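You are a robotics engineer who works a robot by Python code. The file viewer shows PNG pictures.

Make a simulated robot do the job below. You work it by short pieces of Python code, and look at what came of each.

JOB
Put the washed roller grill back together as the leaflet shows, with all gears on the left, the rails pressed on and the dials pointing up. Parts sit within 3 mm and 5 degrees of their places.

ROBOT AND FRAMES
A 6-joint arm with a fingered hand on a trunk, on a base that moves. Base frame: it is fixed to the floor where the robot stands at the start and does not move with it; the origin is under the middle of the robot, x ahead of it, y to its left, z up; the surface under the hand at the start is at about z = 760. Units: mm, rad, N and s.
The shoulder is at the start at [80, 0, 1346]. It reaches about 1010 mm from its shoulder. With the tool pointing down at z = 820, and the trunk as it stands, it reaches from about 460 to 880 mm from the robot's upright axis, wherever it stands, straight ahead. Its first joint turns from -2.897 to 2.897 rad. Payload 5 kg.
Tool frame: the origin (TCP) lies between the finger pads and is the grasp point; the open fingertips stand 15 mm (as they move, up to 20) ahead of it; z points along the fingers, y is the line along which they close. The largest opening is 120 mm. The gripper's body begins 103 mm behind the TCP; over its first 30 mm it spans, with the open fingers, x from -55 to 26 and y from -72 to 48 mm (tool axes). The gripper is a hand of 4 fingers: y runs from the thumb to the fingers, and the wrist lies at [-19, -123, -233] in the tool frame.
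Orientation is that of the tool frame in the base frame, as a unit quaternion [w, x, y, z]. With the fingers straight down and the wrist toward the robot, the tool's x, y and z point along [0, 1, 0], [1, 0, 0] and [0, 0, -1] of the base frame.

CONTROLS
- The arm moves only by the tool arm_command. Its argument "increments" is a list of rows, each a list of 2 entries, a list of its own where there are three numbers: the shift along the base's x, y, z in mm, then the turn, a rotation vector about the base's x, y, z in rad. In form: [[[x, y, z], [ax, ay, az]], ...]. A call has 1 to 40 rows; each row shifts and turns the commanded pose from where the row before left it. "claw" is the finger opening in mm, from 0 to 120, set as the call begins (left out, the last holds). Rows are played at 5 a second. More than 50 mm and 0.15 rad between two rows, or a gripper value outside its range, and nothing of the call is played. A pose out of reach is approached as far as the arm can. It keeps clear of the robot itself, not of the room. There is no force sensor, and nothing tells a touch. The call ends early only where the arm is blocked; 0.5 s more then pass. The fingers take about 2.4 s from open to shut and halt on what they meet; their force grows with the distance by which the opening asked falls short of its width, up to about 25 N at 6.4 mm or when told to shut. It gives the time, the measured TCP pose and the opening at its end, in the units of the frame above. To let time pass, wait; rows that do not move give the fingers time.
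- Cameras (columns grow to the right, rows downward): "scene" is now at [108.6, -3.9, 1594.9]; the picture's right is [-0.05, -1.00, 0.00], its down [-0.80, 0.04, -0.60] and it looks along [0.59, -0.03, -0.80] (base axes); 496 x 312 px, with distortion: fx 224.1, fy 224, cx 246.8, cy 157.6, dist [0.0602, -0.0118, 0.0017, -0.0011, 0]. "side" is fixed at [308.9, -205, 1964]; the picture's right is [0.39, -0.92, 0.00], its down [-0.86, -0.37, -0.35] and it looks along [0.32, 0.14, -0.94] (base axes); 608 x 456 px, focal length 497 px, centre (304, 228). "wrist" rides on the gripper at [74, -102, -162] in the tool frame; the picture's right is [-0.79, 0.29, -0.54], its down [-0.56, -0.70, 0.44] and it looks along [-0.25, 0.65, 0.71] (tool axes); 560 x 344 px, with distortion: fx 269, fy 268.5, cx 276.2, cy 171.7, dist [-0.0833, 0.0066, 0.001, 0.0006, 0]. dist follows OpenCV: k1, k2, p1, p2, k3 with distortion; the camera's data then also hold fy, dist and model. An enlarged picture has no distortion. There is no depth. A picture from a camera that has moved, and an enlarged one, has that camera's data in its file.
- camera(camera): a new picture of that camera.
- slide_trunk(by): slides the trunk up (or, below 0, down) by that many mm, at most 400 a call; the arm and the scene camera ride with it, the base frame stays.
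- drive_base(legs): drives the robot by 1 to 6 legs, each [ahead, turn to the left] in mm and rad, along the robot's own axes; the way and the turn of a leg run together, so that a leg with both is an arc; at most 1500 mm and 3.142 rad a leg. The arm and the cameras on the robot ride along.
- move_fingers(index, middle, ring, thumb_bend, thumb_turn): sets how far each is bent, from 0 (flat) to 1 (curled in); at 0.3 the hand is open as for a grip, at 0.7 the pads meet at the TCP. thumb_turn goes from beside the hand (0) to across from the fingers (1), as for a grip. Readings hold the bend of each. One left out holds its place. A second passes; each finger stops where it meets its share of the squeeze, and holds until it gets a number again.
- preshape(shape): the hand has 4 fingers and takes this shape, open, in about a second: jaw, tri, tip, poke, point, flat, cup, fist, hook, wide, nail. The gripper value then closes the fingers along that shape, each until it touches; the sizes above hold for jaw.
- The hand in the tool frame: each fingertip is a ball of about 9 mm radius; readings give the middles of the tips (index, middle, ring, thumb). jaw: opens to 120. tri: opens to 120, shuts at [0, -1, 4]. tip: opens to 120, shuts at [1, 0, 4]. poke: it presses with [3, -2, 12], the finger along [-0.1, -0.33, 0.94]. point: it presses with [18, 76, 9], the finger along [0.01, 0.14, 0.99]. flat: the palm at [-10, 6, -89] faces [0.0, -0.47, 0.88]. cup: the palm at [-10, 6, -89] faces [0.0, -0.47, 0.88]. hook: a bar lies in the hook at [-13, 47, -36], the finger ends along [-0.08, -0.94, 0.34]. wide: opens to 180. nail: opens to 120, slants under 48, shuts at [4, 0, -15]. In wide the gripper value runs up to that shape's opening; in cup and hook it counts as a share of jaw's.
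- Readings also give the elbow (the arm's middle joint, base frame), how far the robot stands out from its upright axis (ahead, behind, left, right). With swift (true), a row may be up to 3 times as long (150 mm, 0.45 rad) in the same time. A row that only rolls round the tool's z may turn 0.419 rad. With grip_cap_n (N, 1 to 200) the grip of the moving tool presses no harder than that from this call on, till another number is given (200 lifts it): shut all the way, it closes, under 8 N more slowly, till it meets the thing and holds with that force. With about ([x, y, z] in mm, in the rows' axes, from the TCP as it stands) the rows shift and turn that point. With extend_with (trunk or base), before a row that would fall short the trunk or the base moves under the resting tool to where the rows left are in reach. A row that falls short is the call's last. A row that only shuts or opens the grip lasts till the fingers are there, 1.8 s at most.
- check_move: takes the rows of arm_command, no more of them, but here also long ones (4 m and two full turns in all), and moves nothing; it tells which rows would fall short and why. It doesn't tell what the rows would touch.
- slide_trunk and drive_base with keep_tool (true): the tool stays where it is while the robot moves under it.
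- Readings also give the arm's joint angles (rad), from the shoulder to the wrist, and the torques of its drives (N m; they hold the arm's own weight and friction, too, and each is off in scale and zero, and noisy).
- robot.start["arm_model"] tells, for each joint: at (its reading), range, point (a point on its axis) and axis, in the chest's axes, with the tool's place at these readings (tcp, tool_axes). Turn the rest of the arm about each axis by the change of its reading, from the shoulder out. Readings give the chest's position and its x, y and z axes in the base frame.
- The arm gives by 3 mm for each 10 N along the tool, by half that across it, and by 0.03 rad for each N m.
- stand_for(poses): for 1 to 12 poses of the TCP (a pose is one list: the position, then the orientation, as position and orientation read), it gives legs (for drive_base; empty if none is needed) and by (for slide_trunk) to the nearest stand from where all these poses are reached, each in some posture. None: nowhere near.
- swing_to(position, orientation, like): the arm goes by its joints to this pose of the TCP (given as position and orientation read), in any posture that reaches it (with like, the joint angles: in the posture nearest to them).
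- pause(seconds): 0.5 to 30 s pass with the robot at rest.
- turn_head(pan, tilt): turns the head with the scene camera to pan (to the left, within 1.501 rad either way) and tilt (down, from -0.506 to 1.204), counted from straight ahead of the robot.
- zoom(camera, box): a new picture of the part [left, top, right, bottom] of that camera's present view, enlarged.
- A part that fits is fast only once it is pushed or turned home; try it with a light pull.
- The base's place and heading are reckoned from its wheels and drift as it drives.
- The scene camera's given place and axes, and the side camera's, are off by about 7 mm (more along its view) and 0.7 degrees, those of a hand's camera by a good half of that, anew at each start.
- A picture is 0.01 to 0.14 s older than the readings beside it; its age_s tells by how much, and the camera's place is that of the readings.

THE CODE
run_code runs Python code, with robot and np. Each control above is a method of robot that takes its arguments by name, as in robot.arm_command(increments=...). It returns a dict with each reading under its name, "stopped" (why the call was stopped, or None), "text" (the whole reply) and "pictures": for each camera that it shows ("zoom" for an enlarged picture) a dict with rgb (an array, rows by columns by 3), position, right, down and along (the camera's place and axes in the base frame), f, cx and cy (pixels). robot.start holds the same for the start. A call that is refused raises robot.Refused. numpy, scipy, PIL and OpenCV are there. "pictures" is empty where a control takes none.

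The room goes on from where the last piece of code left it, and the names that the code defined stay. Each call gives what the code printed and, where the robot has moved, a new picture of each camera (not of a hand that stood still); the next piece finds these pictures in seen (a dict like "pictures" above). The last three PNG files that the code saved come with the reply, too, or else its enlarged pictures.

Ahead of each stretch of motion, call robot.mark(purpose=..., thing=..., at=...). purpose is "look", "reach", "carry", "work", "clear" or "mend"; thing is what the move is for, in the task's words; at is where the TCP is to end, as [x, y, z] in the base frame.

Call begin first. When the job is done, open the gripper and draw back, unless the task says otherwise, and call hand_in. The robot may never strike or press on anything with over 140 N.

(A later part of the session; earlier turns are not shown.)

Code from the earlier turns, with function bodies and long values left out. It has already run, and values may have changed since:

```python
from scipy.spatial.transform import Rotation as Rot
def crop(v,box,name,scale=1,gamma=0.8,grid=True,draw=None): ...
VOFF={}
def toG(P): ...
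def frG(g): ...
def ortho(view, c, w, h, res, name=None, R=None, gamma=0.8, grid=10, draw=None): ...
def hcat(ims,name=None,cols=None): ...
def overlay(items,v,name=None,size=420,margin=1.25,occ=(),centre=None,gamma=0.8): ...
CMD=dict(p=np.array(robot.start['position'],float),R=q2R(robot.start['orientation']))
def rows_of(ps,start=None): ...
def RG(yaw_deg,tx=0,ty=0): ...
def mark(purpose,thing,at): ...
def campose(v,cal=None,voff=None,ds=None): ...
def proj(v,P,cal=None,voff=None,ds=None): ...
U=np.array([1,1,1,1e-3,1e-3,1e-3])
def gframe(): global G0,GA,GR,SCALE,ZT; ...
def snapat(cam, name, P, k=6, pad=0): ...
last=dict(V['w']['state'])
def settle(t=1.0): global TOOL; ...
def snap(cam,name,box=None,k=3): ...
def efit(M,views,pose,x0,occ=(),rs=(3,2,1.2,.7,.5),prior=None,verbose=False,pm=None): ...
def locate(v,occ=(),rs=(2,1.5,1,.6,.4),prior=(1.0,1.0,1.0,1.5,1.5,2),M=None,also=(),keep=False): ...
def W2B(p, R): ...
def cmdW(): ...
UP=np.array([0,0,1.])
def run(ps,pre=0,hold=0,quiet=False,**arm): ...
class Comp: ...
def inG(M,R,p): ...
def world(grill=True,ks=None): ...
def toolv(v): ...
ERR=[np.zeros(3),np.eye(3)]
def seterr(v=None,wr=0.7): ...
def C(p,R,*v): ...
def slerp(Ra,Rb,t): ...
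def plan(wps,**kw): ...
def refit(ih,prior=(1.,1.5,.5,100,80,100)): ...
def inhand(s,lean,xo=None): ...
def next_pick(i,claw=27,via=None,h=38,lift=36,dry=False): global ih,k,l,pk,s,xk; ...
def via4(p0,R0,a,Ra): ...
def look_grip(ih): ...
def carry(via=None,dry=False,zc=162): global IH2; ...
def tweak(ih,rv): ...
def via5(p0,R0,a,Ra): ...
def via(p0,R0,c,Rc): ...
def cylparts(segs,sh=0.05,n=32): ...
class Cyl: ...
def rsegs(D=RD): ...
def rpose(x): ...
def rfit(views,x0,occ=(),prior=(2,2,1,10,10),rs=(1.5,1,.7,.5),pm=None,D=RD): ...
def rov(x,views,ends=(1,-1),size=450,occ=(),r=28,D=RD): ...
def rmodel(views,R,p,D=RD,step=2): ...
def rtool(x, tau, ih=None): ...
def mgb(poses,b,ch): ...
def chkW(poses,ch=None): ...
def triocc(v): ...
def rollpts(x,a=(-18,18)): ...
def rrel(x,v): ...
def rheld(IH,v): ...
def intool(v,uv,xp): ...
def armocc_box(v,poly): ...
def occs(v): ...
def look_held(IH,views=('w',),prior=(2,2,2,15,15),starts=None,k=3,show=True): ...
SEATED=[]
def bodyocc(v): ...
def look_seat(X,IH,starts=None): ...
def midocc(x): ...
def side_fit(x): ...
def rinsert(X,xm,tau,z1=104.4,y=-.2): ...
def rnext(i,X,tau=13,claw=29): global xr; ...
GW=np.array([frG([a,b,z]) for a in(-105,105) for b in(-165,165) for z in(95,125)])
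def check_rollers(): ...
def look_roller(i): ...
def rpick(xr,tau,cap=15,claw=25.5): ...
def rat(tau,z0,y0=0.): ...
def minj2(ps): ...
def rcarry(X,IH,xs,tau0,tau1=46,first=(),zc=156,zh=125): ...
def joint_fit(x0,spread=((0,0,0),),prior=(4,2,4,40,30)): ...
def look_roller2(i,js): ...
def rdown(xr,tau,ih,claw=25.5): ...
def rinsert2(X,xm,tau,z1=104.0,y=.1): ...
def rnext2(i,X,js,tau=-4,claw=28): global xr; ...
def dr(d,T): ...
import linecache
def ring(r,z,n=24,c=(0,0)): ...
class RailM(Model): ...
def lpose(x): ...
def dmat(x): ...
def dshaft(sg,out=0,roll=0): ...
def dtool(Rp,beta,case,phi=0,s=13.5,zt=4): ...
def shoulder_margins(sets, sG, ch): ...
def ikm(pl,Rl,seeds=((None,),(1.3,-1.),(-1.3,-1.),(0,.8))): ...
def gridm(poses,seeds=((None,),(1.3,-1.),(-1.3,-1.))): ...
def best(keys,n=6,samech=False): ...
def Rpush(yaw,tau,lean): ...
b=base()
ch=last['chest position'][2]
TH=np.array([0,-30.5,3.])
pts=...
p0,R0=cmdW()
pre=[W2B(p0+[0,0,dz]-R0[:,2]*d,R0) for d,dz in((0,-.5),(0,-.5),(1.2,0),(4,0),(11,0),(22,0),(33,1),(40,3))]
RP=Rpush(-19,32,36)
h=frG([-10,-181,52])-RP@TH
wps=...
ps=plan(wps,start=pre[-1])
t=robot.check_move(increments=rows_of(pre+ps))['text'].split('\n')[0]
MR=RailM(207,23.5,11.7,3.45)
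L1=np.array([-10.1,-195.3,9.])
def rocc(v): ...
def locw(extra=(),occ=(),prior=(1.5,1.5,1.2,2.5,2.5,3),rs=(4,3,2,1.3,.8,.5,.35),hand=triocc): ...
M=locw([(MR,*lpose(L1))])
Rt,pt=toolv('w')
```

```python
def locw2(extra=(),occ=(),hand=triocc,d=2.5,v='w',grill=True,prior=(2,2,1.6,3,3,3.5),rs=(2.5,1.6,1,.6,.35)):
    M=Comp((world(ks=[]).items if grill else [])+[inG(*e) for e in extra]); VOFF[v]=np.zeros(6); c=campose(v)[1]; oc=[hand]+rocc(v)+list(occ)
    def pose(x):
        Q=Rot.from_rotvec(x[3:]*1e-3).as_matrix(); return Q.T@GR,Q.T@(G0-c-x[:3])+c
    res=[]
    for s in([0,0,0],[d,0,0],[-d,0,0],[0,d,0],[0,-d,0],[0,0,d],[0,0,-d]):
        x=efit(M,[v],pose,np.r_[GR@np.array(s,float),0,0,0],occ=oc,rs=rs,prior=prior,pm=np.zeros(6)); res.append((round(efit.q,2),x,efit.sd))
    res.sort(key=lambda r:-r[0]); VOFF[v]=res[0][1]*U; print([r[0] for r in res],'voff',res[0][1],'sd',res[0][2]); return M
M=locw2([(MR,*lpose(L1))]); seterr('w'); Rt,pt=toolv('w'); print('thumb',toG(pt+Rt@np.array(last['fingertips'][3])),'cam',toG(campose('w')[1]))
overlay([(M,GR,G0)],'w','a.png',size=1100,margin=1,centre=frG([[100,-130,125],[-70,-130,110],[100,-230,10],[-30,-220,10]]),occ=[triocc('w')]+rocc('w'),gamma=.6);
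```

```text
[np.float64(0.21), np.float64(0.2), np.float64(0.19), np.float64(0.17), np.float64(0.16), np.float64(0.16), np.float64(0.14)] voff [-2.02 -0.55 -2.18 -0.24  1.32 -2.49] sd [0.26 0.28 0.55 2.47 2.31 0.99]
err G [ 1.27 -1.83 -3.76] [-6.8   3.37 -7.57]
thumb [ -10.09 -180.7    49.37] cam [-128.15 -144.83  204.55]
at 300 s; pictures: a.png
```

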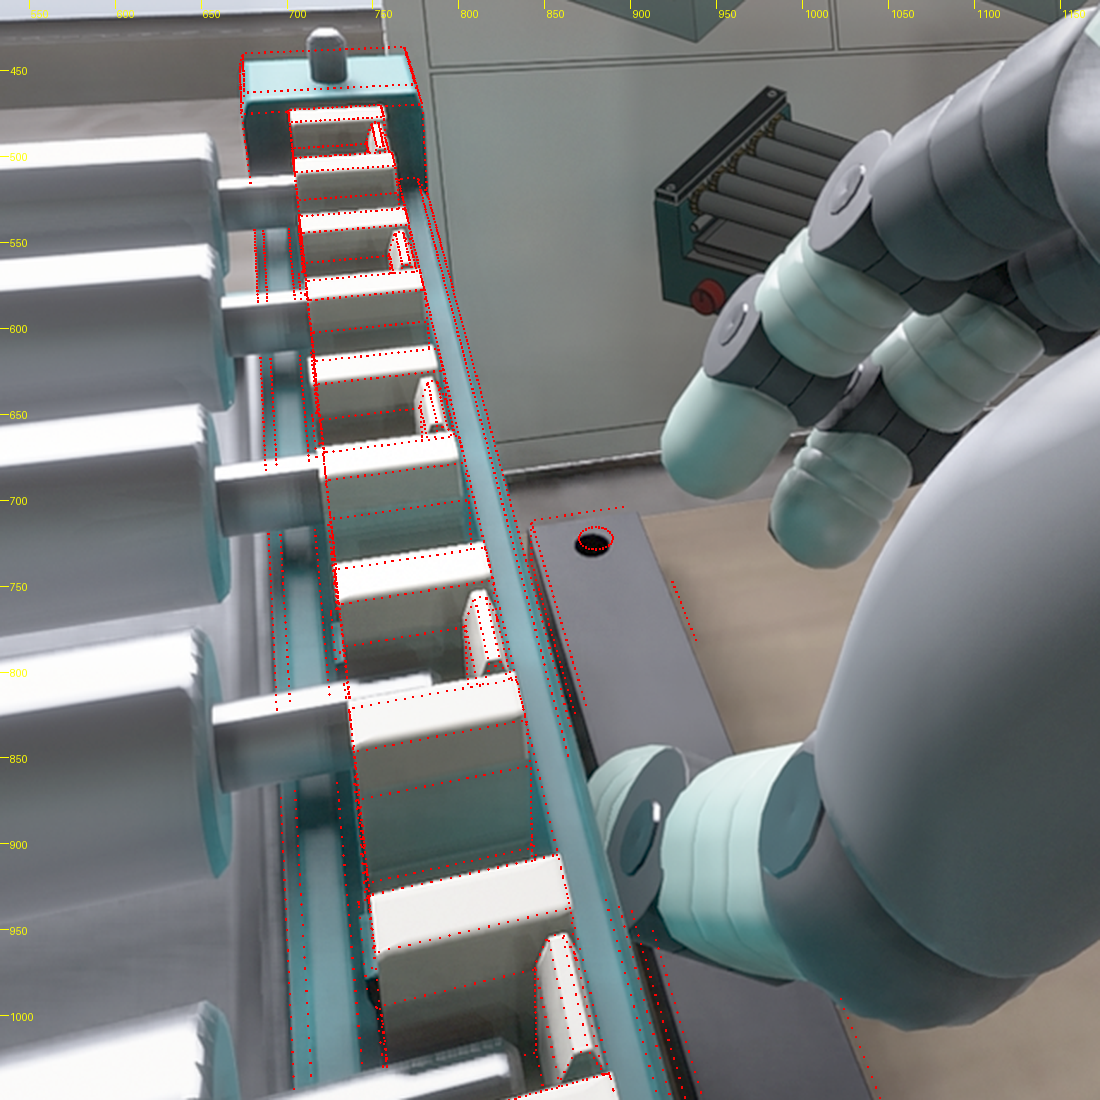

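```python
def refine(M,v='w',occ=(),prior=(5,5,5,12,12,12),rs=(2,1.3,.8,.5,.35),starts=None):
    x1=VOFF[v]/U; VOFF[v]=np.zeros(6); c=campose(v)[1]; res=[]
    def pose(x):
        Q=Rot.from_rotvec(x[3:]*1e-3).as_matrix(); return Q.T@GR,Q.T@(G0-c-x[:3])+c
    for s in starts or [np.zeros(6)]:
        x=efit(M,[v],pose,x1+np.r_[GR@np.array(s[:3],float),GR@np.array(s[3:],float)],occ=occ,rs=rs,prior=prior,pm=np.zeros(6)); res.append((round(efit.q,2),x,efit.sd))
    res.sort(key=lambda r:-r[0]); VOFF[v]=res[0][1]*U; print([r[0] for r in res],'voff',res[0][1],'sd',res[0][2])
refine(M,occ=[triocc]+rocc('w'),starts=[[0]*6,[-1,0,-1,0,-8,0],[-1,0,1,0,-8,0],[-2,0,0,0,-12,0],[0,0,2,0,8,0]])
seterr('w'); Rt,pt=toolv('w'); print('thumb',toG(pt+Rt@np.array(last['fingertips'][3])),'cam',toG(campose('w')[1]))
overlay([(M,GR,G0)],'w','a.png',size=1100,margin=1,centre=frG([[100,-130,125],[-85,-130,110],[100,-230,10],[-30,-220,10]]),occ=[triocc('w')]+rocc('w'),gamma=.6);
```

```text
[np.float64(0.25), np.float64(0.25), np.float64(0.24), np.float64(0.24), np.float64(0.23)] voff [-1.93  0.31 -2.62 -7.41  0.06 -3.67] sd [0.29 0.25 0.91 2.21 4.5  0.99]
err G [ 1.46 -2.2  -3.73] [-14.05   2.83  -8.76]
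thumb [  -9.87 -181.12   49.26] cam [-127.97 -143.98  204.11]
at 300 s; pictures: a.png
```

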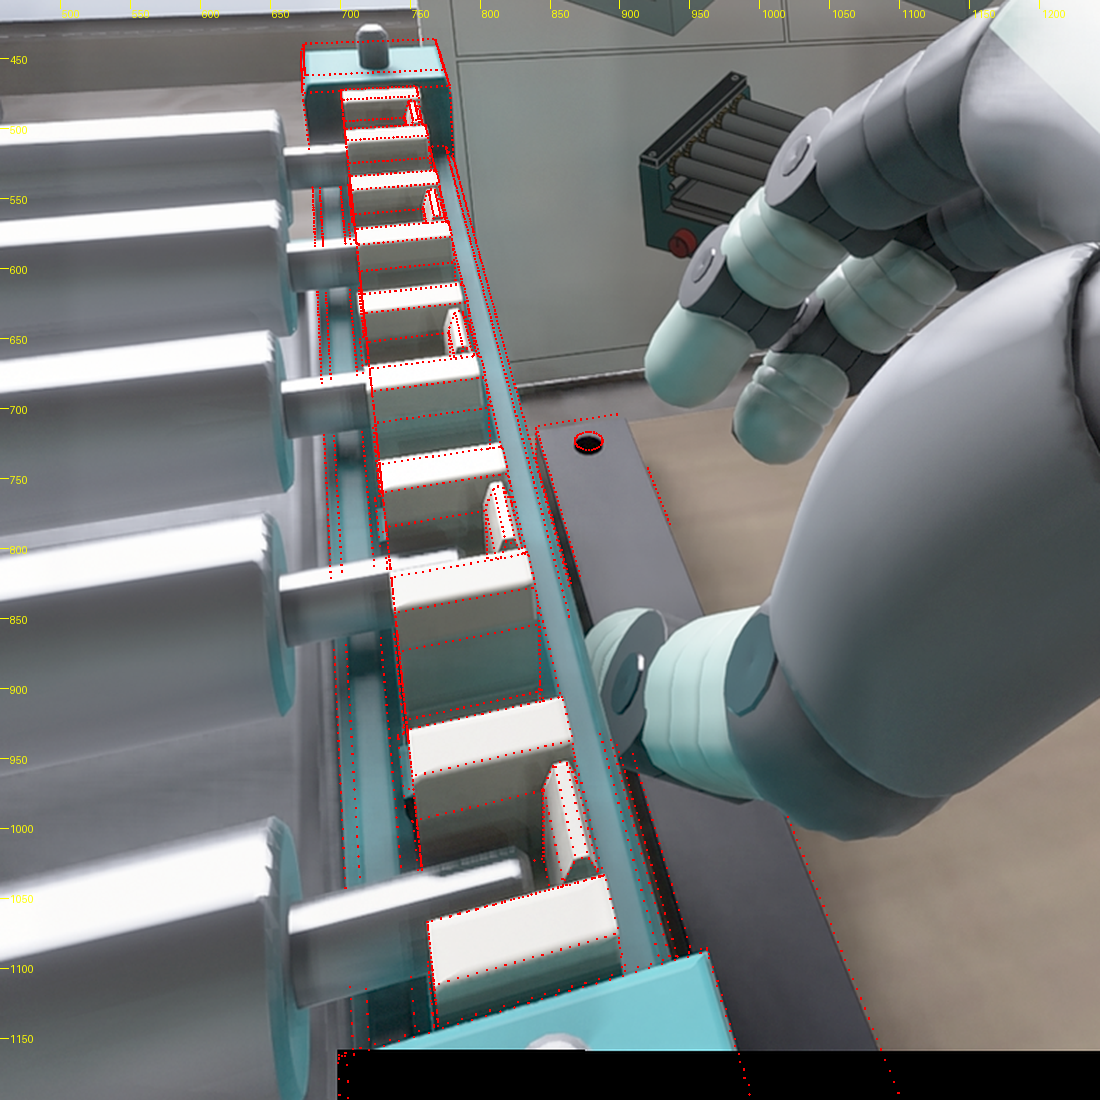

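```python
ERR[0]=GR@np.array([1.5,-2.1,-3.2]); ERR[1]=Rot.from_rotvec(GR@np.array([-7,2,-6])*1e-3).as_matrix()
R2=Rpush(-27,33,26); R3=Rpush(-45,26,14); RGR=RG(-90,2)
def th(y,z,R,v): return C(frG([-10,y,z])-R@TH,R,v)
ps1=plan([th(-176.8,30,RP,11),th(-176.3,21.5,RP,5),th(-178.5,17.5,RP,4),th(-220,17,R2,9)],blend=3,ease=False)
hov=frG([-10,-241,50])
ps2=plan([th(-216,36,R2,14),th(-214,48,R3,20),C(hov,RGR,20)],start=ps1[-1],blend=10,w=.13)
for p,R in ps1+ps2:
    print({k:toG(p+ERR[0]+R@np.array(v)).round(0).astype(int).tolist() for k,v in dict(th=TH,mid=pts['middle'],kn=pts['knuckle'],body=pts['body'],cam=pts['cam']).items()})
t=robot.check_move(increments=rows_of(ps1+ps2))['text'].split('\n')[0]; print(t)
```

```text
10 rows, least margin 0.68 at 4
12 rows, least margin 0.73 at 11
{'th': [-10, -182, 40], 'mid': [36, -223, 49], 'kn': [-52, -198, 85], 'body': [-80, -184, 129], 'cam': [-126, -147, 192]}
{'th': [-10, -180, 30], 'mid': [36, -221, 39], 'kn': [-52, -196, 76], 'body': [-80, -183, 120], 'cam': [-126, -146, 182]}
{'th': [-10, -180, 25], 'mid': [36, -221, 34], 'kn': [-52, -196, 71], 'body': [-80, -182, 114], 'cam': [-126, -146, 177]}
{'th': [-10, -180, 21], 'mid': [36, -221, 30], 'kn': [-52, -196, 67], 'body': [-80, -182, 110], 'cam': [-126, -146, 173]}
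{'th': [-10, -183, 18], 'mid': [36, -224, 27], 'kn': [-52, -199, 64], 'body': [-80, -185, 107], 'cam': [-126, -148, 170]}
{'th': [-10, -191, 17], 'mid': [35, -233, 28], 'kn': [-52, -204, 64], 'body': [-79, -188, 108], 'cam': [-123, -148, 169]}
{'th': [-10, -199, 17], 'mid': [34, -241, 29], 'kn': [-52, -209, 65], 'body': [-78, -191, 108], 'cam': [-120, -147, 169]}
{'th': [-10, -207, 17], 'mid': [33, -250, 30], 'kn': [-52, -215, 66], 'body': [-76, -194, 109], 'cam': [-117, -148, 168]}
{'th': [-10, -215, 17], 'mid': [32, -259, 30], 'kn': [-51, -220, 66], 'body': [-75, -197, 109], 'cam': [-114, -148, 167]}
{'th': [-10, -223, 17], 'mid': [31, -267, 31], 'kn': [-51, -225, 67], 'body': [-73, -201, 109], 'cam': [-111, -148, 166]}
{'th': [-10, -222, 23], 'mid': [31, -266, 38], 'kn': [-51, -224, 73], 'body': [-73, -199, 115], 'cam': [-111, -147, 172]}
{'th': [-10, -219, 37], 'mid': [30, -264, 51], 'kn': [-50, -219, 88], 'body': [-71, -193, 129], 'cam': [-105, -139, 186]}
{'th': [-10, -218, 42], 'mid': [27, -266, 55], 'kn': [-46, -213, 95], 'body': [-62, -183, 136], 'cam': [-87, -124, 193]}
{'th': [-10, -218, 46], 'mid': [24, -268, 59], 'kn': [-42, -207, 101], 'body': [-52, -174, 142], 'cam': [-68, -110, 197]}
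{'th': [-10, -217, 48], 'mid': [19, -270, 60], 'kn': [-37, -202, 105], 'body': [-41, -168, 146], 'cam': [-48, -102, 201]}
{'th': [-11, -215, 48], 'mid': [13, -272, 58], 'kn': [-33, -200, 107], 'body': [-33, -167, 149], 'cam': [-29, -103, 206]}
{'th': [-11, -214, 49], 'mid': [7, -273, 55], 'kn': [-30, -199, 108], 'body': [-23, -168, 151], 'cam': [-11, -106, 210]}
{'th': [-11, -214, 49], 'mid': [1, -274, 52], 'kn': [-25, -198, 110], 'body': [-14, -170, 153], 'cam': [7, -112, 214]}
{'th': [-11, -213, 49], 'mid': [-6, -275, 50], 'kn': [-21, -199, 111], 'body': [-5, -173, 155], 'cam': [25, -120, 216]}
{'th': [-11, -213, 49], 'mid': [-12, -275, 48], 'kn': [-17, -200, 111], 'body': [4, -178, 156], 'cam': [42, -131, 217]}
{'th': [-10, -214, 48], 'mid': [-18, -275, 45], 'kn': [-12, -202, 112], 'body': [12, -184, 156], 'cam': [57, -143, 217]}
{'th': [-10, -214, 48], 'mid': [-21, -275, 45], 'kn': [-10, -203, 112], 'body': [16, -187, 156], 'cam': [63, -149, 216]}
every row is in reach
at 300 s; pictures: scene, wrist, side
```

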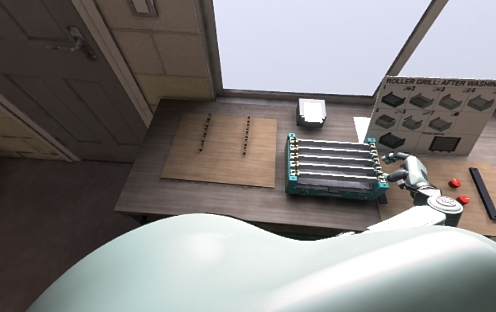

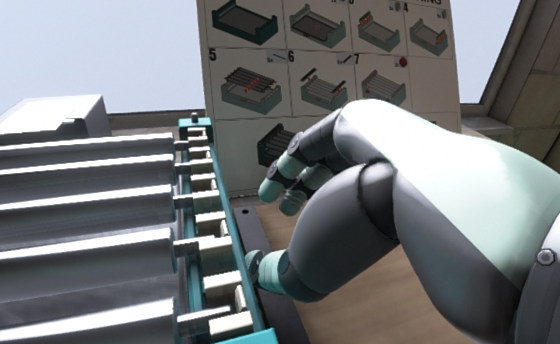

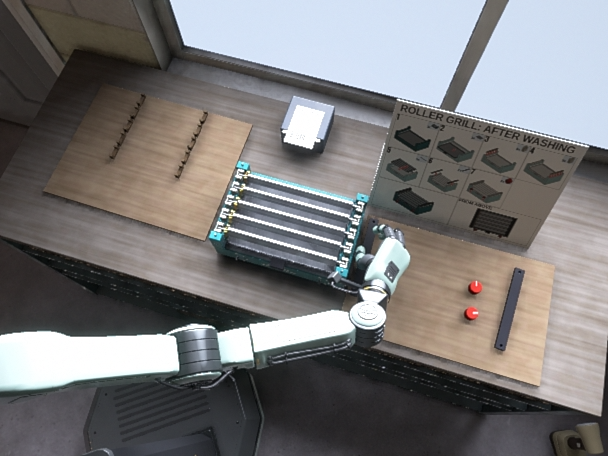

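```python
mark('work','rail',frG([-10,-220,17])-R2@TH); run(ps1,quiet=True)
mark('reach','rail',frG([-10,-241,19])); run(ps2,claw=35); settle(.8); print(last['fingertips'])
snap('wrist','w',None,3); crop('w',None,'a.png',.8,gamma=.6)
snap('side','d',[315,200,420,320],6); VOFF['d']=VOFF['dB'].copy(); ortho('d',frG([-10,-240,15.7]),160,260,3.5,'b.png',R=GR,grid=20);
```

```text
t 305.5 stop None pos [ 714.3 -243.4  816.1] G [ -10.32 -243.16   51.75] err [ 1.29 -0.75 -1.45] [-0.46  9.87 -6.79] w 33.7 chest [114.1, 191.9, 1341.0]
Traceback (most recent call last):
  File "code210", line 2, in <module>
    mark('reach','rail',frG([-10,-241,19])); run(ps2,claw=35); settle(.8); print(last['fingertips'])
                                                               ~~~~~~^^^^
  File "code36", line 16, in settle
    time.sleep(t); pic=robot.camera(camera='wrist')['pictures']['wrist']; TOOL=tool_from_cam(picR(pic),pic['position'])
                                                                               ~~~~~~~~~~~~~^^^^^^^^^^^^^^^^^^^^^^^^^^^
  File "code36", line 6, in tool_from_cam
    R=Rc@MR.T; return R,np.asarray(pc)-R@MP
         ^^^^
AttributeError: 'RailM' object has no attribute 'T'. Did you mean: 't'?
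at 305 s; pictures: scene, wrist, side
```

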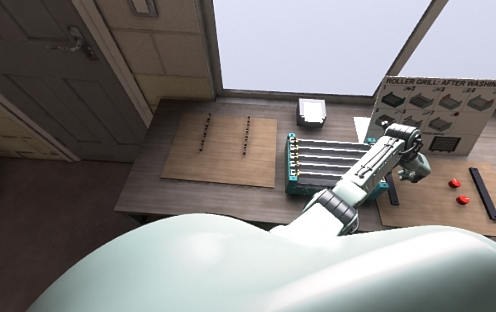

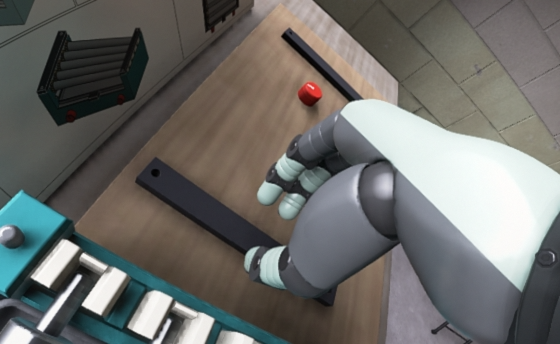

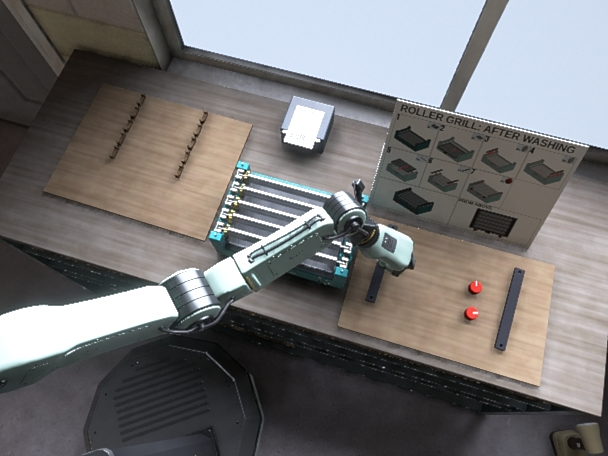

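```python
s=''.join(linecache.cache['code36'][2]); print(s[:700])
import types,ast
def gl(c): 
    o=set(c.co_names)
    for k in c.co_consts:
        if isinstance(k,types.CodeType): o|=gl(k)
    return o
num=lambda k:int(k[4:])
assigned=set()
for k in [k for k in linecache.cache if k.startswith('code') and num(k)>=174]:
    for n in ast.parse(''.join(linecache.cache[k][2])).body:
        if isinstance(n,(ast.FunctionDef,ast.ClassDef)): assigned.add(n.name); continue
        for m_ in ast.walk(n):
            if isinstance(m_,ast.Name) and isinstance(m_.ctx,ast.Store): assigned.add(m_.id)
import dis
def gl2(c):
    o={i.argval for i in dis.get_instructions(c) if i.opname=='LOAD_GLOBAL'}
    for k in c.co_consts:
        if isinstance(k,types.CodeType): o|=gl2(k)
    return o
for n,f in list(globals().items()):
    if isinstance(f,types.FunctionType) and f.__code__.co_filename.startswith('code') and num(f.__code__.co_filename)<174:
        c=gl2(f.__code__)&assigned
        if c: print(n,f.__code__.co_filename,c)
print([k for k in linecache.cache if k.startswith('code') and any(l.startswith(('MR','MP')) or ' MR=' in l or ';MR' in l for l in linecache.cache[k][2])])
```

```text
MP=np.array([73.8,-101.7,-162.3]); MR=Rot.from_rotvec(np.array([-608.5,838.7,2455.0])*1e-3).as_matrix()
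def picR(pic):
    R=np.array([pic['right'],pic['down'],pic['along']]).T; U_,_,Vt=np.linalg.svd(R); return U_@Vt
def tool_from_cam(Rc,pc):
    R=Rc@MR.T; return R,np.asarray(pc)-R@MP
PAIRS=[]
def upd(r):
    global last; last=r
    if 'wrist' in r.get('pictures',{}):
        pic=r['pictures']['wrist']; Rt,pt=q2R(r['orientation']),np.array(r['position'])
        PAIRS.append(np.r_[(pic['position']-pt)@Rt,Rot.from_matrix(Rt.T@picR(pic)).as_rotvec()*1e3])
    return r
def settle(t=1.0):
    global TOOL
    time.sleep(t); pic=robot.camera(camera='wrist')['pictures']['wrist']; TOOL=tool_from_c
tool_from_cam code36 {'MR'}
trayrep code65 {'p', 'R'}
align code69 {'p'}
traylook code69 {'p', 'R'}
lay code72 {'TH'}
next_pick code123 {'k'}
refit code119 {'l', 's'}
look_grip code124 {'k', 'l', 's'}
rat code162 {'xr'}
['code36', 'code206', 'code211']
at 305 s; pictures: none, as the robot has not moved
```

```python
MRAIL=MR; MR=Rot.from_rotvec(np.array([-608.5,838.7,2455.0])*1e-3).as_matrix()
settle(.3); print(last['fingertips'])
snap('wrist','w',None,3); VOFF['w']=np.zeros(6)
snap('side','d',[315,200,420,320],6); VOFF['d']=VOFF['dB'].copy()
def nearocc(Pw,c): return toG(Pw)[:,0]>-45
res=[]
for dy in(-4,0,4):
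    for yw in(-40,0,40):
        x=efit(MRAIL,['d'],lpose,[-10,-241+dy,yw],occ=[nearocc],rs=(4,3,2,1.3,.8,.5)); res.append((round(efit.q,2),x))
res.sort(key=lambda r:-r[0]); print(res[:3]); L1=res[0][1]
Mx=locw2([(MRAIL,*lpose(L1))]); refine(Mx,occ=[triocc]+rocc('w'),prior=(3,3,3,6,6,6)); seterr('w')
x=efit(MRAIL,['w'],lpose,L1,occ=[triocc],rs=(1.5,1,.7,.5)); print(x,efit.q)
overlay([(Mx,GR,G0)],'w','a.png',size=1200,margin=1,centre=frG([[100,-140,125],[0,-140,110],[100,-250,10],[-115,-250,10]]),occ=[triocc('w')]+rocc('w'),gamma=.6)
overlay([(MRAIL,*lpose(L1))],'d','b.png',size=600,margin=1,centre=frG([[-120,-220,10],[-40,-260,10]]),gamma=.6);
```

```text
[[12.5, 26.9, 5.2], [-11.0, 27.5, 4.9], [-32.8, -8.7, -64.7], [0.0, -27.8, 2.9]]
[(np.float64(0.27), array([ -12.87, -239.62,  -46.03])), (np.float64(0.26), array([ -12.88, -239.6 ,  -45.7 ])), (np.float64(0.26), array([ -12.88, -239.62,  -45.75]))]
[np.float64(0.22), np.float64(0.21), np.float64(0.21), np.float64(0.2), np.float64(0.2), np.float64(0.16), np.float64(0.15)] voff [-2.4  -0.32 -1.77 -0.97  0.51  0.58] sd [0.3  0.18 0.32 1.44 2.46 1.78]
[np.float64(0.2)] voff [-2.31  0.11 -2.08 -4.58  1.44  0.15] sd [0.32 0.24 0.34 1.93 2.58 1.75]
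err G [-0.24 -1.32 -2.28] [-4.31 10.8  -7.33]
[ -12.42 -239.56  -45.13] 0.3490566037735849
at 305 s; pictures: a.png, b.png
```

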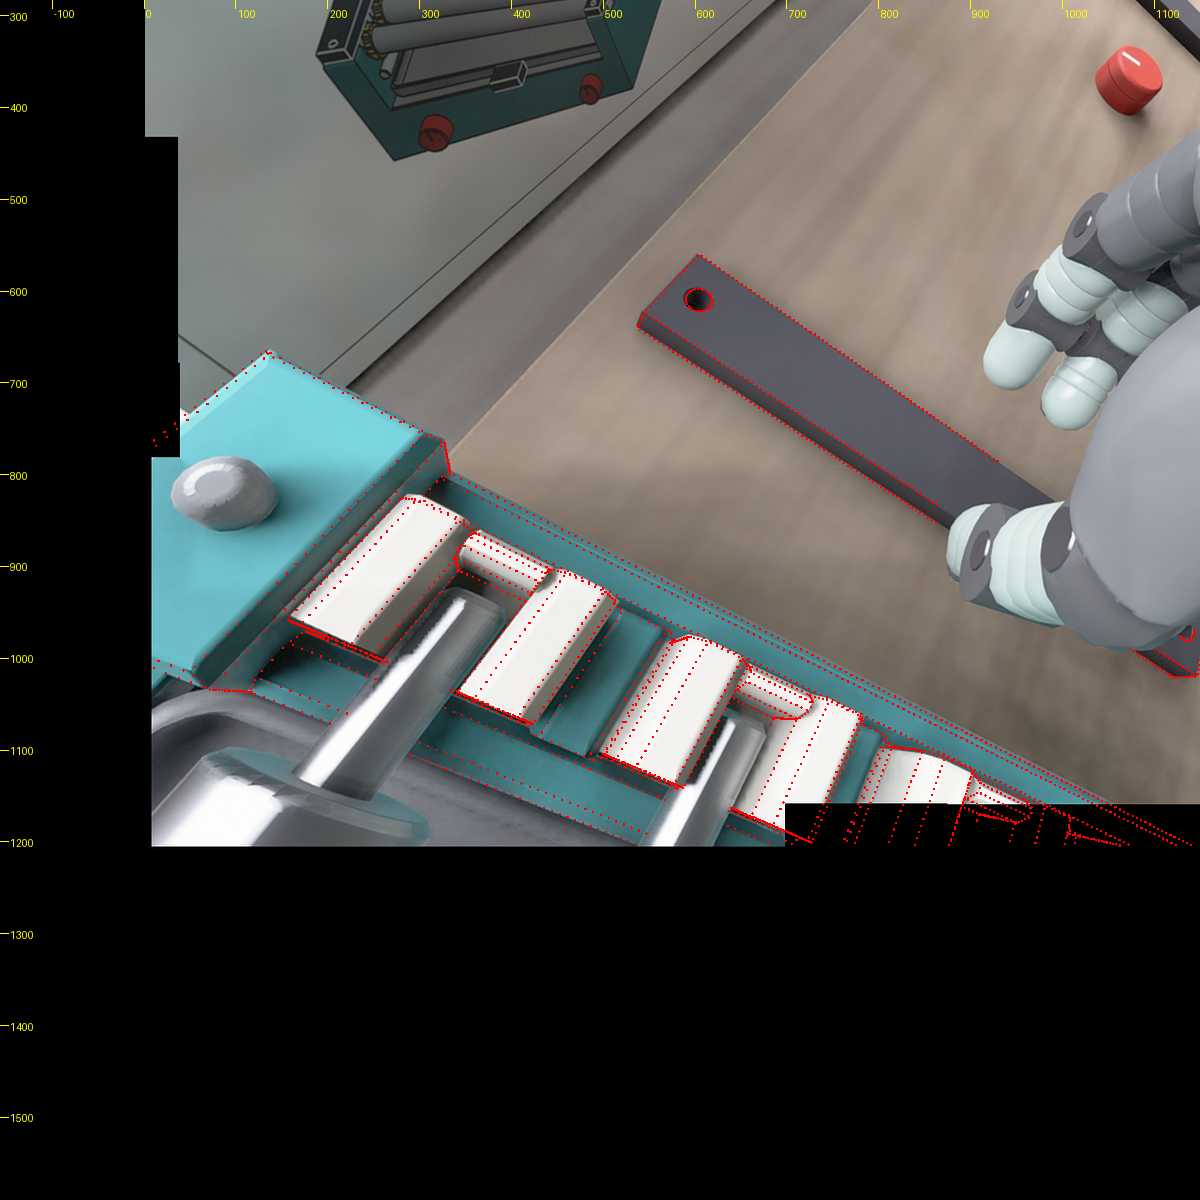

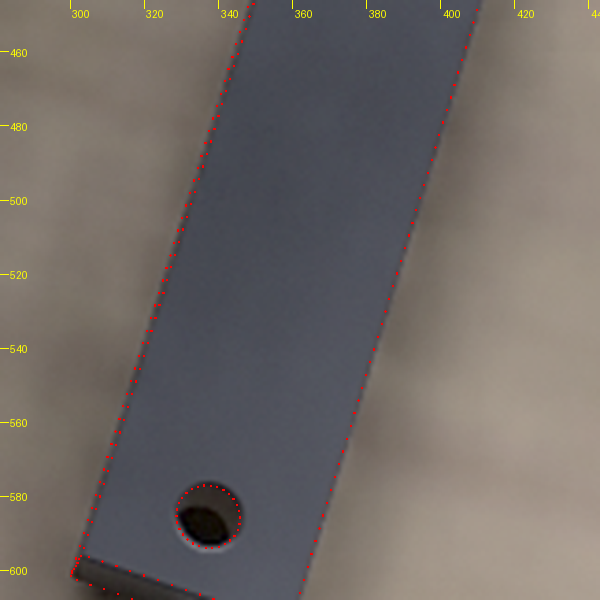

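```python
L1=np.array([-12.6,-239.6,-45.5])
Rt,pt=toolv('w'); F=np.array([[12,27,5],[-11,27.3,4.3],[0.1,-27.5,3]])@Rt.T+pt
snapat('scene','s',np.r_[F,GW],6,8); VOFF['s']=np.zeros(6); locate('s',M=world(ks=[]),occ=rocc('s'))
def dr(d,T):
    Rc,pc=campose('s')
    for f in F:
        e=f-pc; e/=np.linalg.norm(e); a_=np.cross(e,UP); a_/=np.linalg.norm(a_); b_=np.cross(e,a_)
        for t in np.arange(0,6.28,.25):
            u=T(proj('s',f+9*(a_*np.cos(t)+b_*np.sin(t)))); d.ellipse([u[0]-1,u[1]-1,u[0]+1,u[1]+1],fill='red')
u=proj('s',F.mean(0)); crop('s',[u[0]-70,u[1]-90,u[0]+70,u[1]+50],'a.png',7,gamma=.6,draw=dr);
```

```text
med 0.067 n 1515 q 0.17 sd [0.67 0.71 0.67 0.82 0.89 0.71]
s voff [-0.07 -0.21 -0.19 -0.17  0.39 -0.48]
at 305 s; pictures: a.png
```

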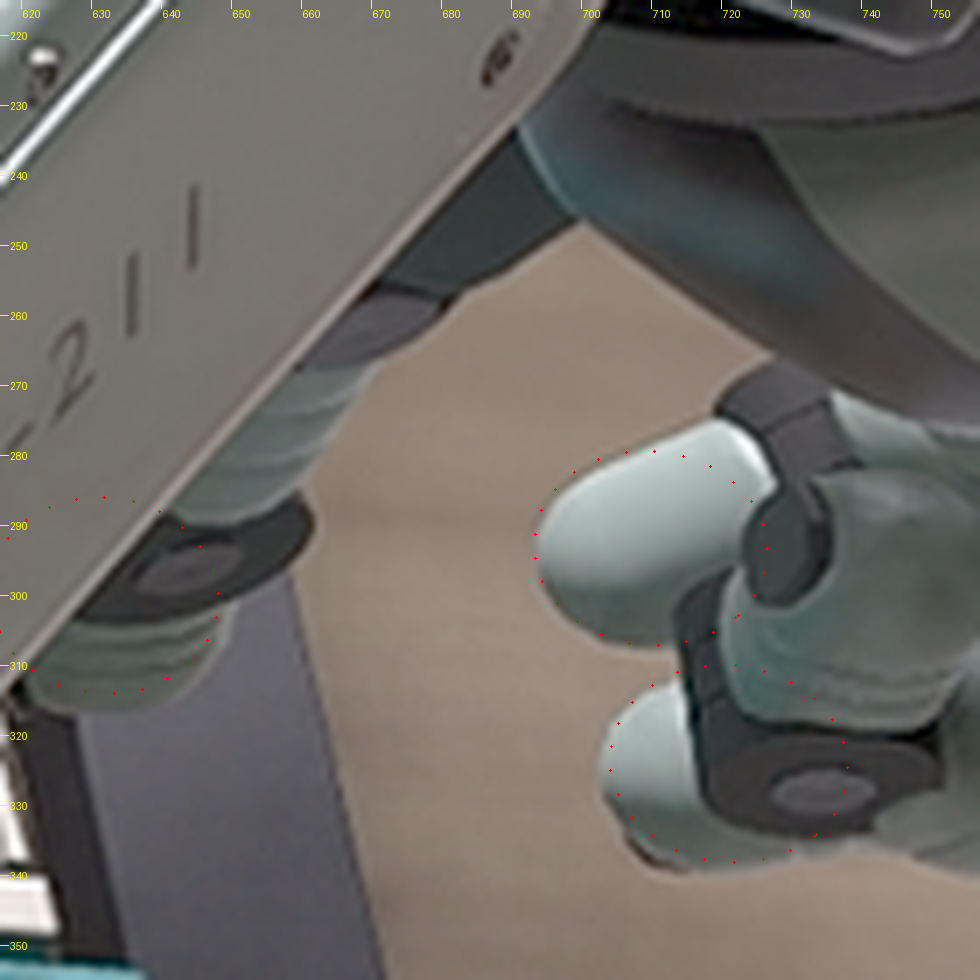

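```python
def ltool(x,yaw=-90,z=18.6,tx=1,dx=0): 
    R,p=lpose(x); return frG([x[0],x[1],z])+R[:,0]*dx,RG(yaw+np.degrees(x[2]*1e-3),tx)
a,Ra=ltool(L1); p0,R0=cmdW()
ps=plan([C(a+14*UP,Ra,11),C(a,Ra,6)],blend=4); run(ps); settle(.6); print(last['fingertips'],last['joint torques'])
snap('wrist','w',None,3)
Mx=locw2([(MRAIL,*lpose(L1))]); seterr('w'); Rt,pt=toolv('w'); print('TCP',toG(pt),'tips',toG(np.array(last['fingertips'])@Rt.T+pt)[[0,1,3]])
overlay([(Mx,GR,G0)],'w','a.png',size=1200,margin=1,centre=frG([[100,-160,115],[30,-160,110],[100,-250,10],[-115,-250,10]]),occ=[triocc('w')]+rocc('w'),gamma=.6);
```

```text
6 rows, least margin 0.74 at 0
t 307.2 stop None pos [ 714.4 -243.   785.2] G [ -10.17 -242.77   20.85] err [ 2.31 -0.89 -0.03] [-1.21  6.76 -2.66] w 33.7 chest [114.0, 192.0, 1341.0]
[[12.5, 26.0, 5.2], [-11.0, 27.5, 4.9], [-32.8, -8.7, -64.7], [0.0, -27.8, 2.9]] [-0.18, 23.61, 0.61, 8.36, -0.7, 0.83, 0.14]
[np.float64(0.28), np.float64(0.27), np.float64(0.26), np.float64(0.26), np.float64(0.24), np.float64(0.19), np.float64(0.19)] voff [-0.77 -0.12 -1.18 -0.27  0.02 -0.63] sd [0.23 0.23 0.27 2.55 2.53 1.74]
err G [ 0.88 -1.65 -1.74] [-1.54  7.07 -2.76]
TCP [ -11.48 -239.92   19.13] tips [[  -0.11 -266.33   13.45]
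 [ -23.65 -266.82   13.71]
 [ -10.28 -212.1    16.76]]
at 307 s; pictures: scene, wrist, side, a.png
```

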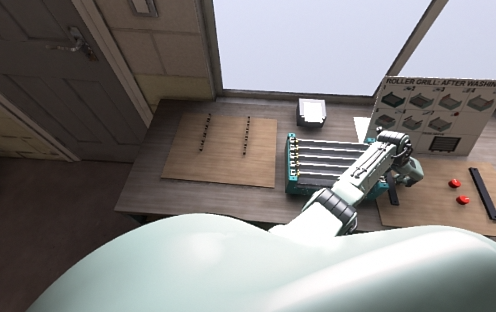

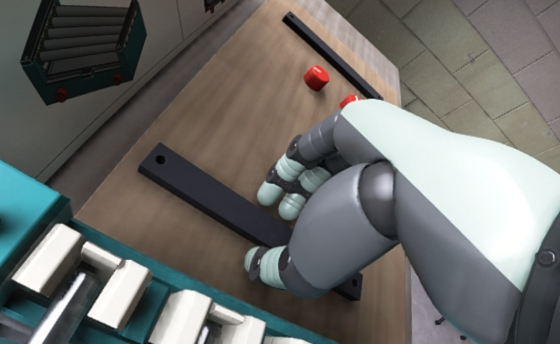

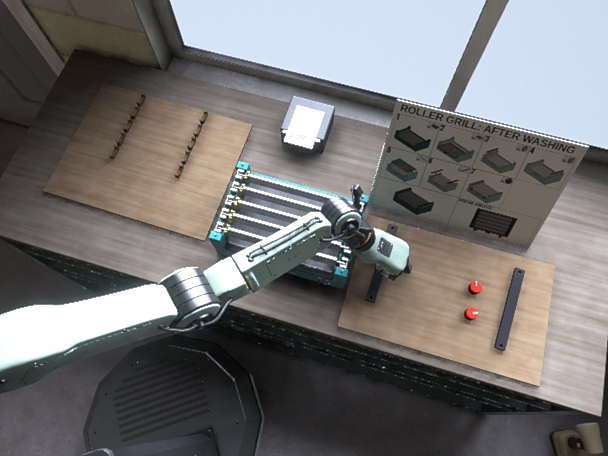

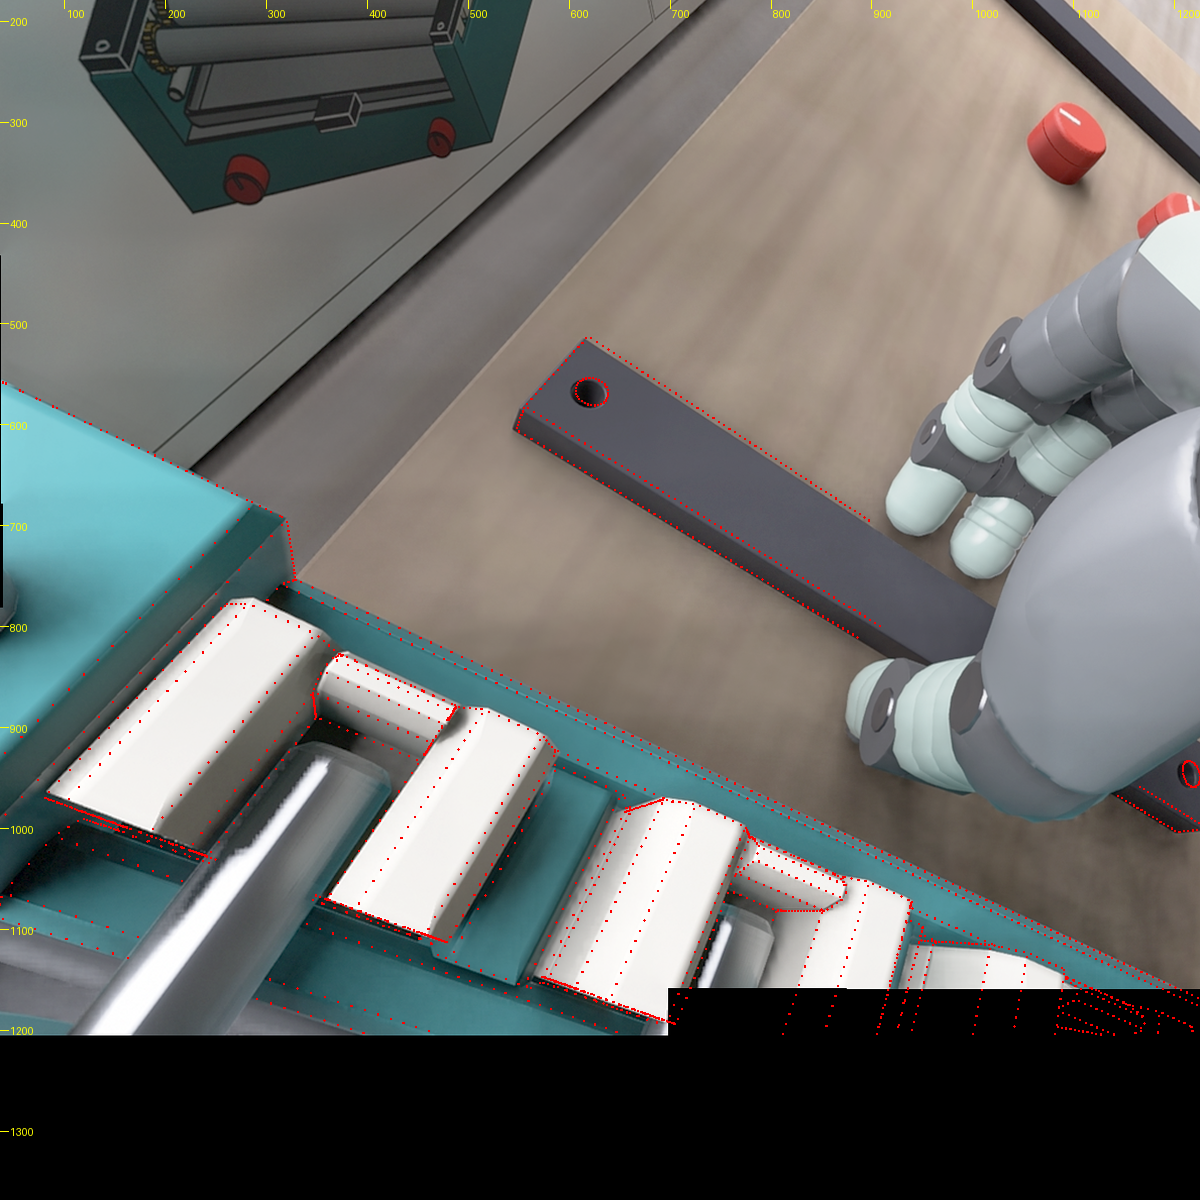

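```python
a,Ra=ltool(L1,z=17.9,tx=-1); p1=W2B(*C(a,Ra)); print(p1[0]-CMD['p'],Rot.from_matrix(p1[1]@CMD['R'].T).as_rotvec()*1e3)
run([p1]*6,claw=0,grip_cap_n=15); print(last['fingertips'],last['joint torques'])
mark('carry','rail',frG([0,-151,130]))
p0,R0=CMD['p'].copy(),CMD['R'].copy(); run([(p0+[0,0,z],R0) for z in(2,6,13,21,27,30)]); print(last['fingertips'])
Rt,pt=settle(.6); snap('wrist','w',None,3); VOFF['w']=np.zeros(6); snap('side','d',[315,200,420,320],6); VOFF['d']=VOFF['dB'].copy()
R,p=lpose(L1); p=p+29*UP
overlay([(MRAIL,R,p)],'w','a.png',size=1200,margin=1.1,occ=[triocc('w')],gamma=.6);
```

```text
[-1.15  0.21 -1.23] [-37.04   0.27  -3.42]
t 308.9 stop None pos [ 714.7 -241.7  784.6] G [  -9.74 -241.51   20.25] err [3.76 0.21 0.6 ] [-0.13  5.33 -5.52] w 18.4 chest [114.1, 192.1, 1341.0]
[[11.1, 16.6, 5.9], [-12.0, 17.0, 5.0], [-33.3, -7.2, -74.0], [-0.5, -20.8, 3.1]] [0.7, 23.77, 0.1, 7.35, -0.91, 0.57, 0.13]
t 310.4 stop None pos [ 713.4 -243.4  813.6] G [ -11.21 -243.07   49.25] err [ 2.46 -1.49 -0.4 ] [-2.18  7.26 -7.54] w 18.5 chest [114.3, 191.7, 1341.0]
[[11.1, 16.6, 5.9], [-12.0, 17.0, 5.0], [-34.8, -4.7, -78.0], [-0.5, -20.8, 3.1]]
at 310 s; pictures: scene, wrist, side, a.png
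```

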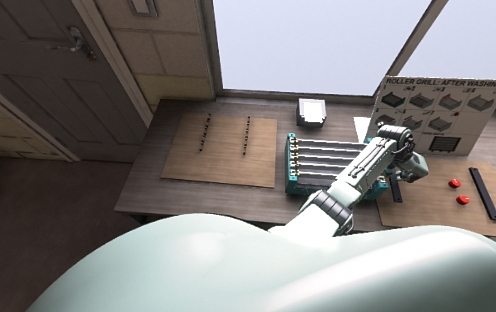

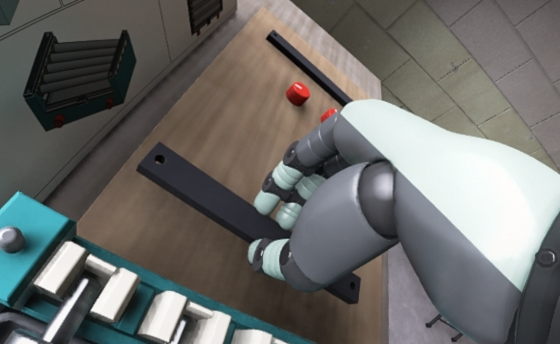

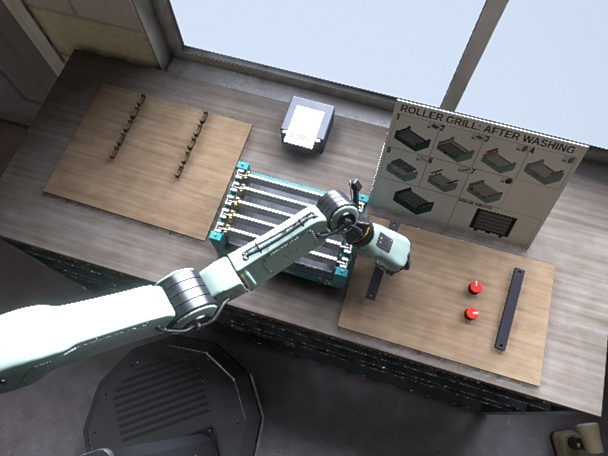

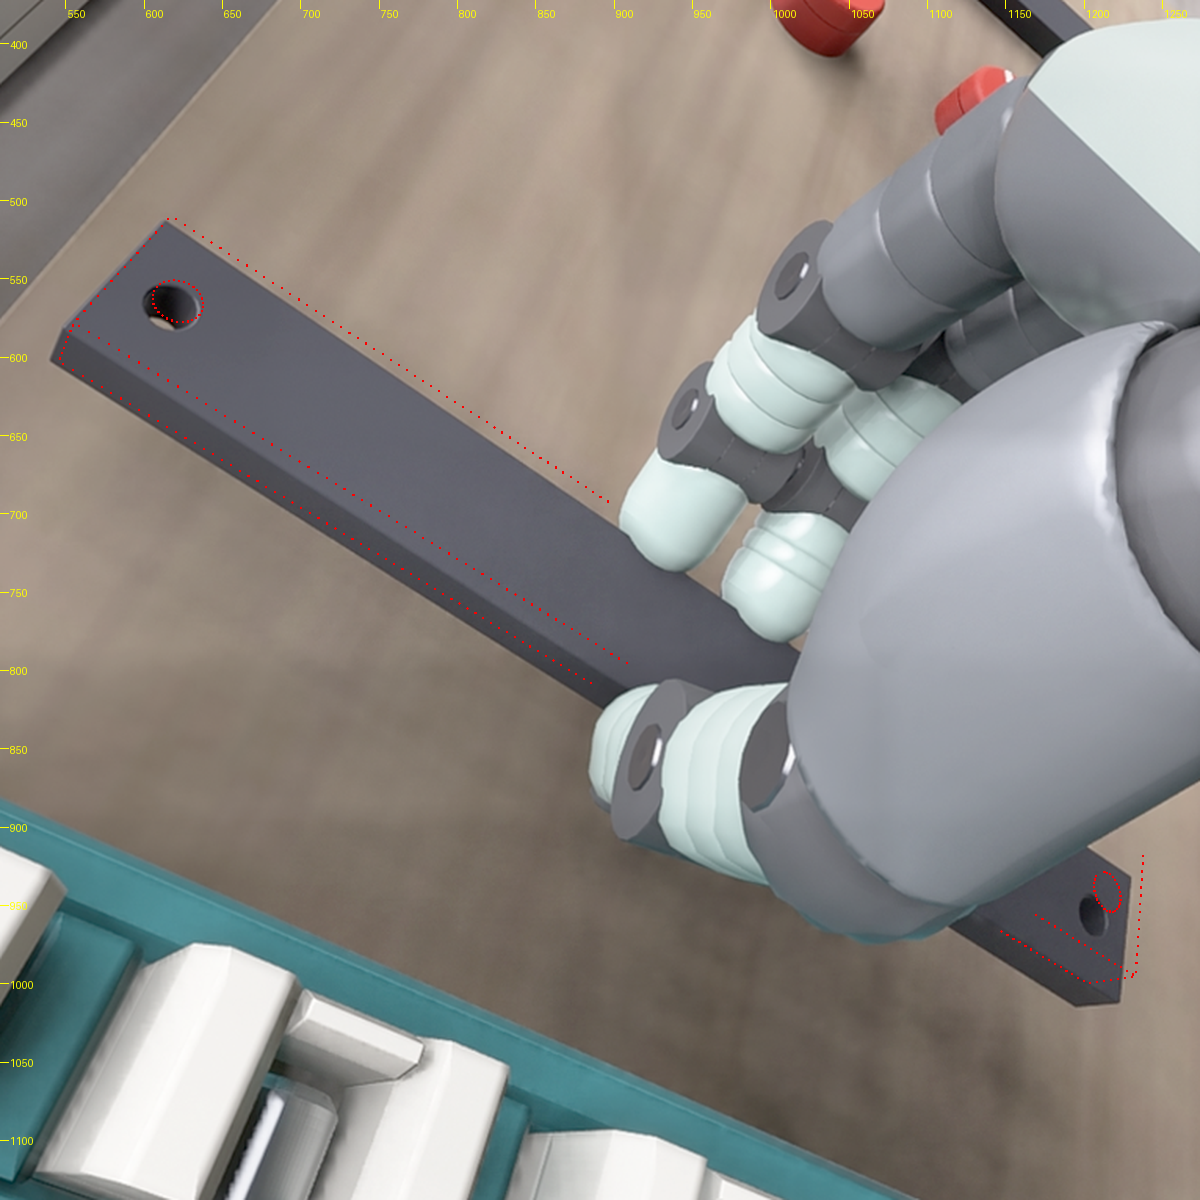

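```python
def l6(x): return GR@Rot.from_rotvec(np.array(x[3:])*1e-3).as_matrix(),frG(x[:3])
def lfit(views,x0,occ,starts=([0]*6,),prior=(3,3,3,60,25,25),rs=(4,3,2,1.3,.8,.5,.35)):
    res=[]
    for s in starts:
        x=efit(MRAIL,views,l6,np.array(x0,float)+s,occ=occ,rs=rs,prior=prior,pm=np.array(x0,float)); res.append((round(float(efit.q),2),x,efit.sd))
    res.sort(key=lambda r:-r[0]); print([r[0] for r in res],'x',res[0][1],'sd',res[0][2]); return res[0][1]
def lrel(x):
    R,p=l6(x); Rt,pt=toolv('w'); return Rt.T@R,Rt.T@(p-pt)
def lov(x,views,occ=(),size=500,r=20,extra=()):
    R,p=l6(x); return [overlay([(MRAIL,R,p)]+list(extra),v,size=size,margin=1,centre=np.array([[e*92+a,b_,c] for a in(-r,r) for b_ in(-r*.8,r*.8) for c in(-r*.5,12)])@R.T+p,gamma=.55,occ=[o(v) if getattr(o,'perview',0) else o for o in occ]) for v in views for e in(1,-1)]
def locc(v): return triocc(v) if v=='w' else (lambda Pw,c: toG(Pw)[:,0]>XOCC[0])
locc.perview=1; XOCC=[-50]
Mx=locw2(); seterr('w')
x=lfit(['w','d'],[-12.6,-237,33,0,0,-45],[locc],starts=[[0]*6,[0,1.5,0,0,0,-15],[0,0,-2,0,-15,0],[0,1.5,-1,40,0,-15],[0,1.5,-1,-40,0,-15]])
IL=lrel(x); print(IL[1],Rot.from_matrix(IL[0]@np.diag([1,-1,-1.])).as_rotvec()*1e3)
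hcat(lov(x,'wd',[locc]),'a.png',2);
```

```text
[np.float64(0.23), np.float64(0.23), np.float64(0.22), np.float64(0.22), np.float64(0.22), np.float64(0.19), np.float64(0.17)] voff [-0.58 -1.04 -0.57 -0.38 -0.1  -0.54] sd [0.32 0.31 0.28 2.81 2.78 1.9 ]
err G [ 0.82 -2.13 -2.18] [ 0.18  8.99 -5.69]
[0.33, 0.32, 0.31, 0.31, 0.3] x [ -12.8  -238.98   30.13  -55.12   -6.59  -62.62] sd [0.24 0.26 0.39 8.36 5.38 3.  ]
[-0.12 -1.38 17.32] [-38.51  11.92  13.58]
at 310 s; pictures: a.png
```

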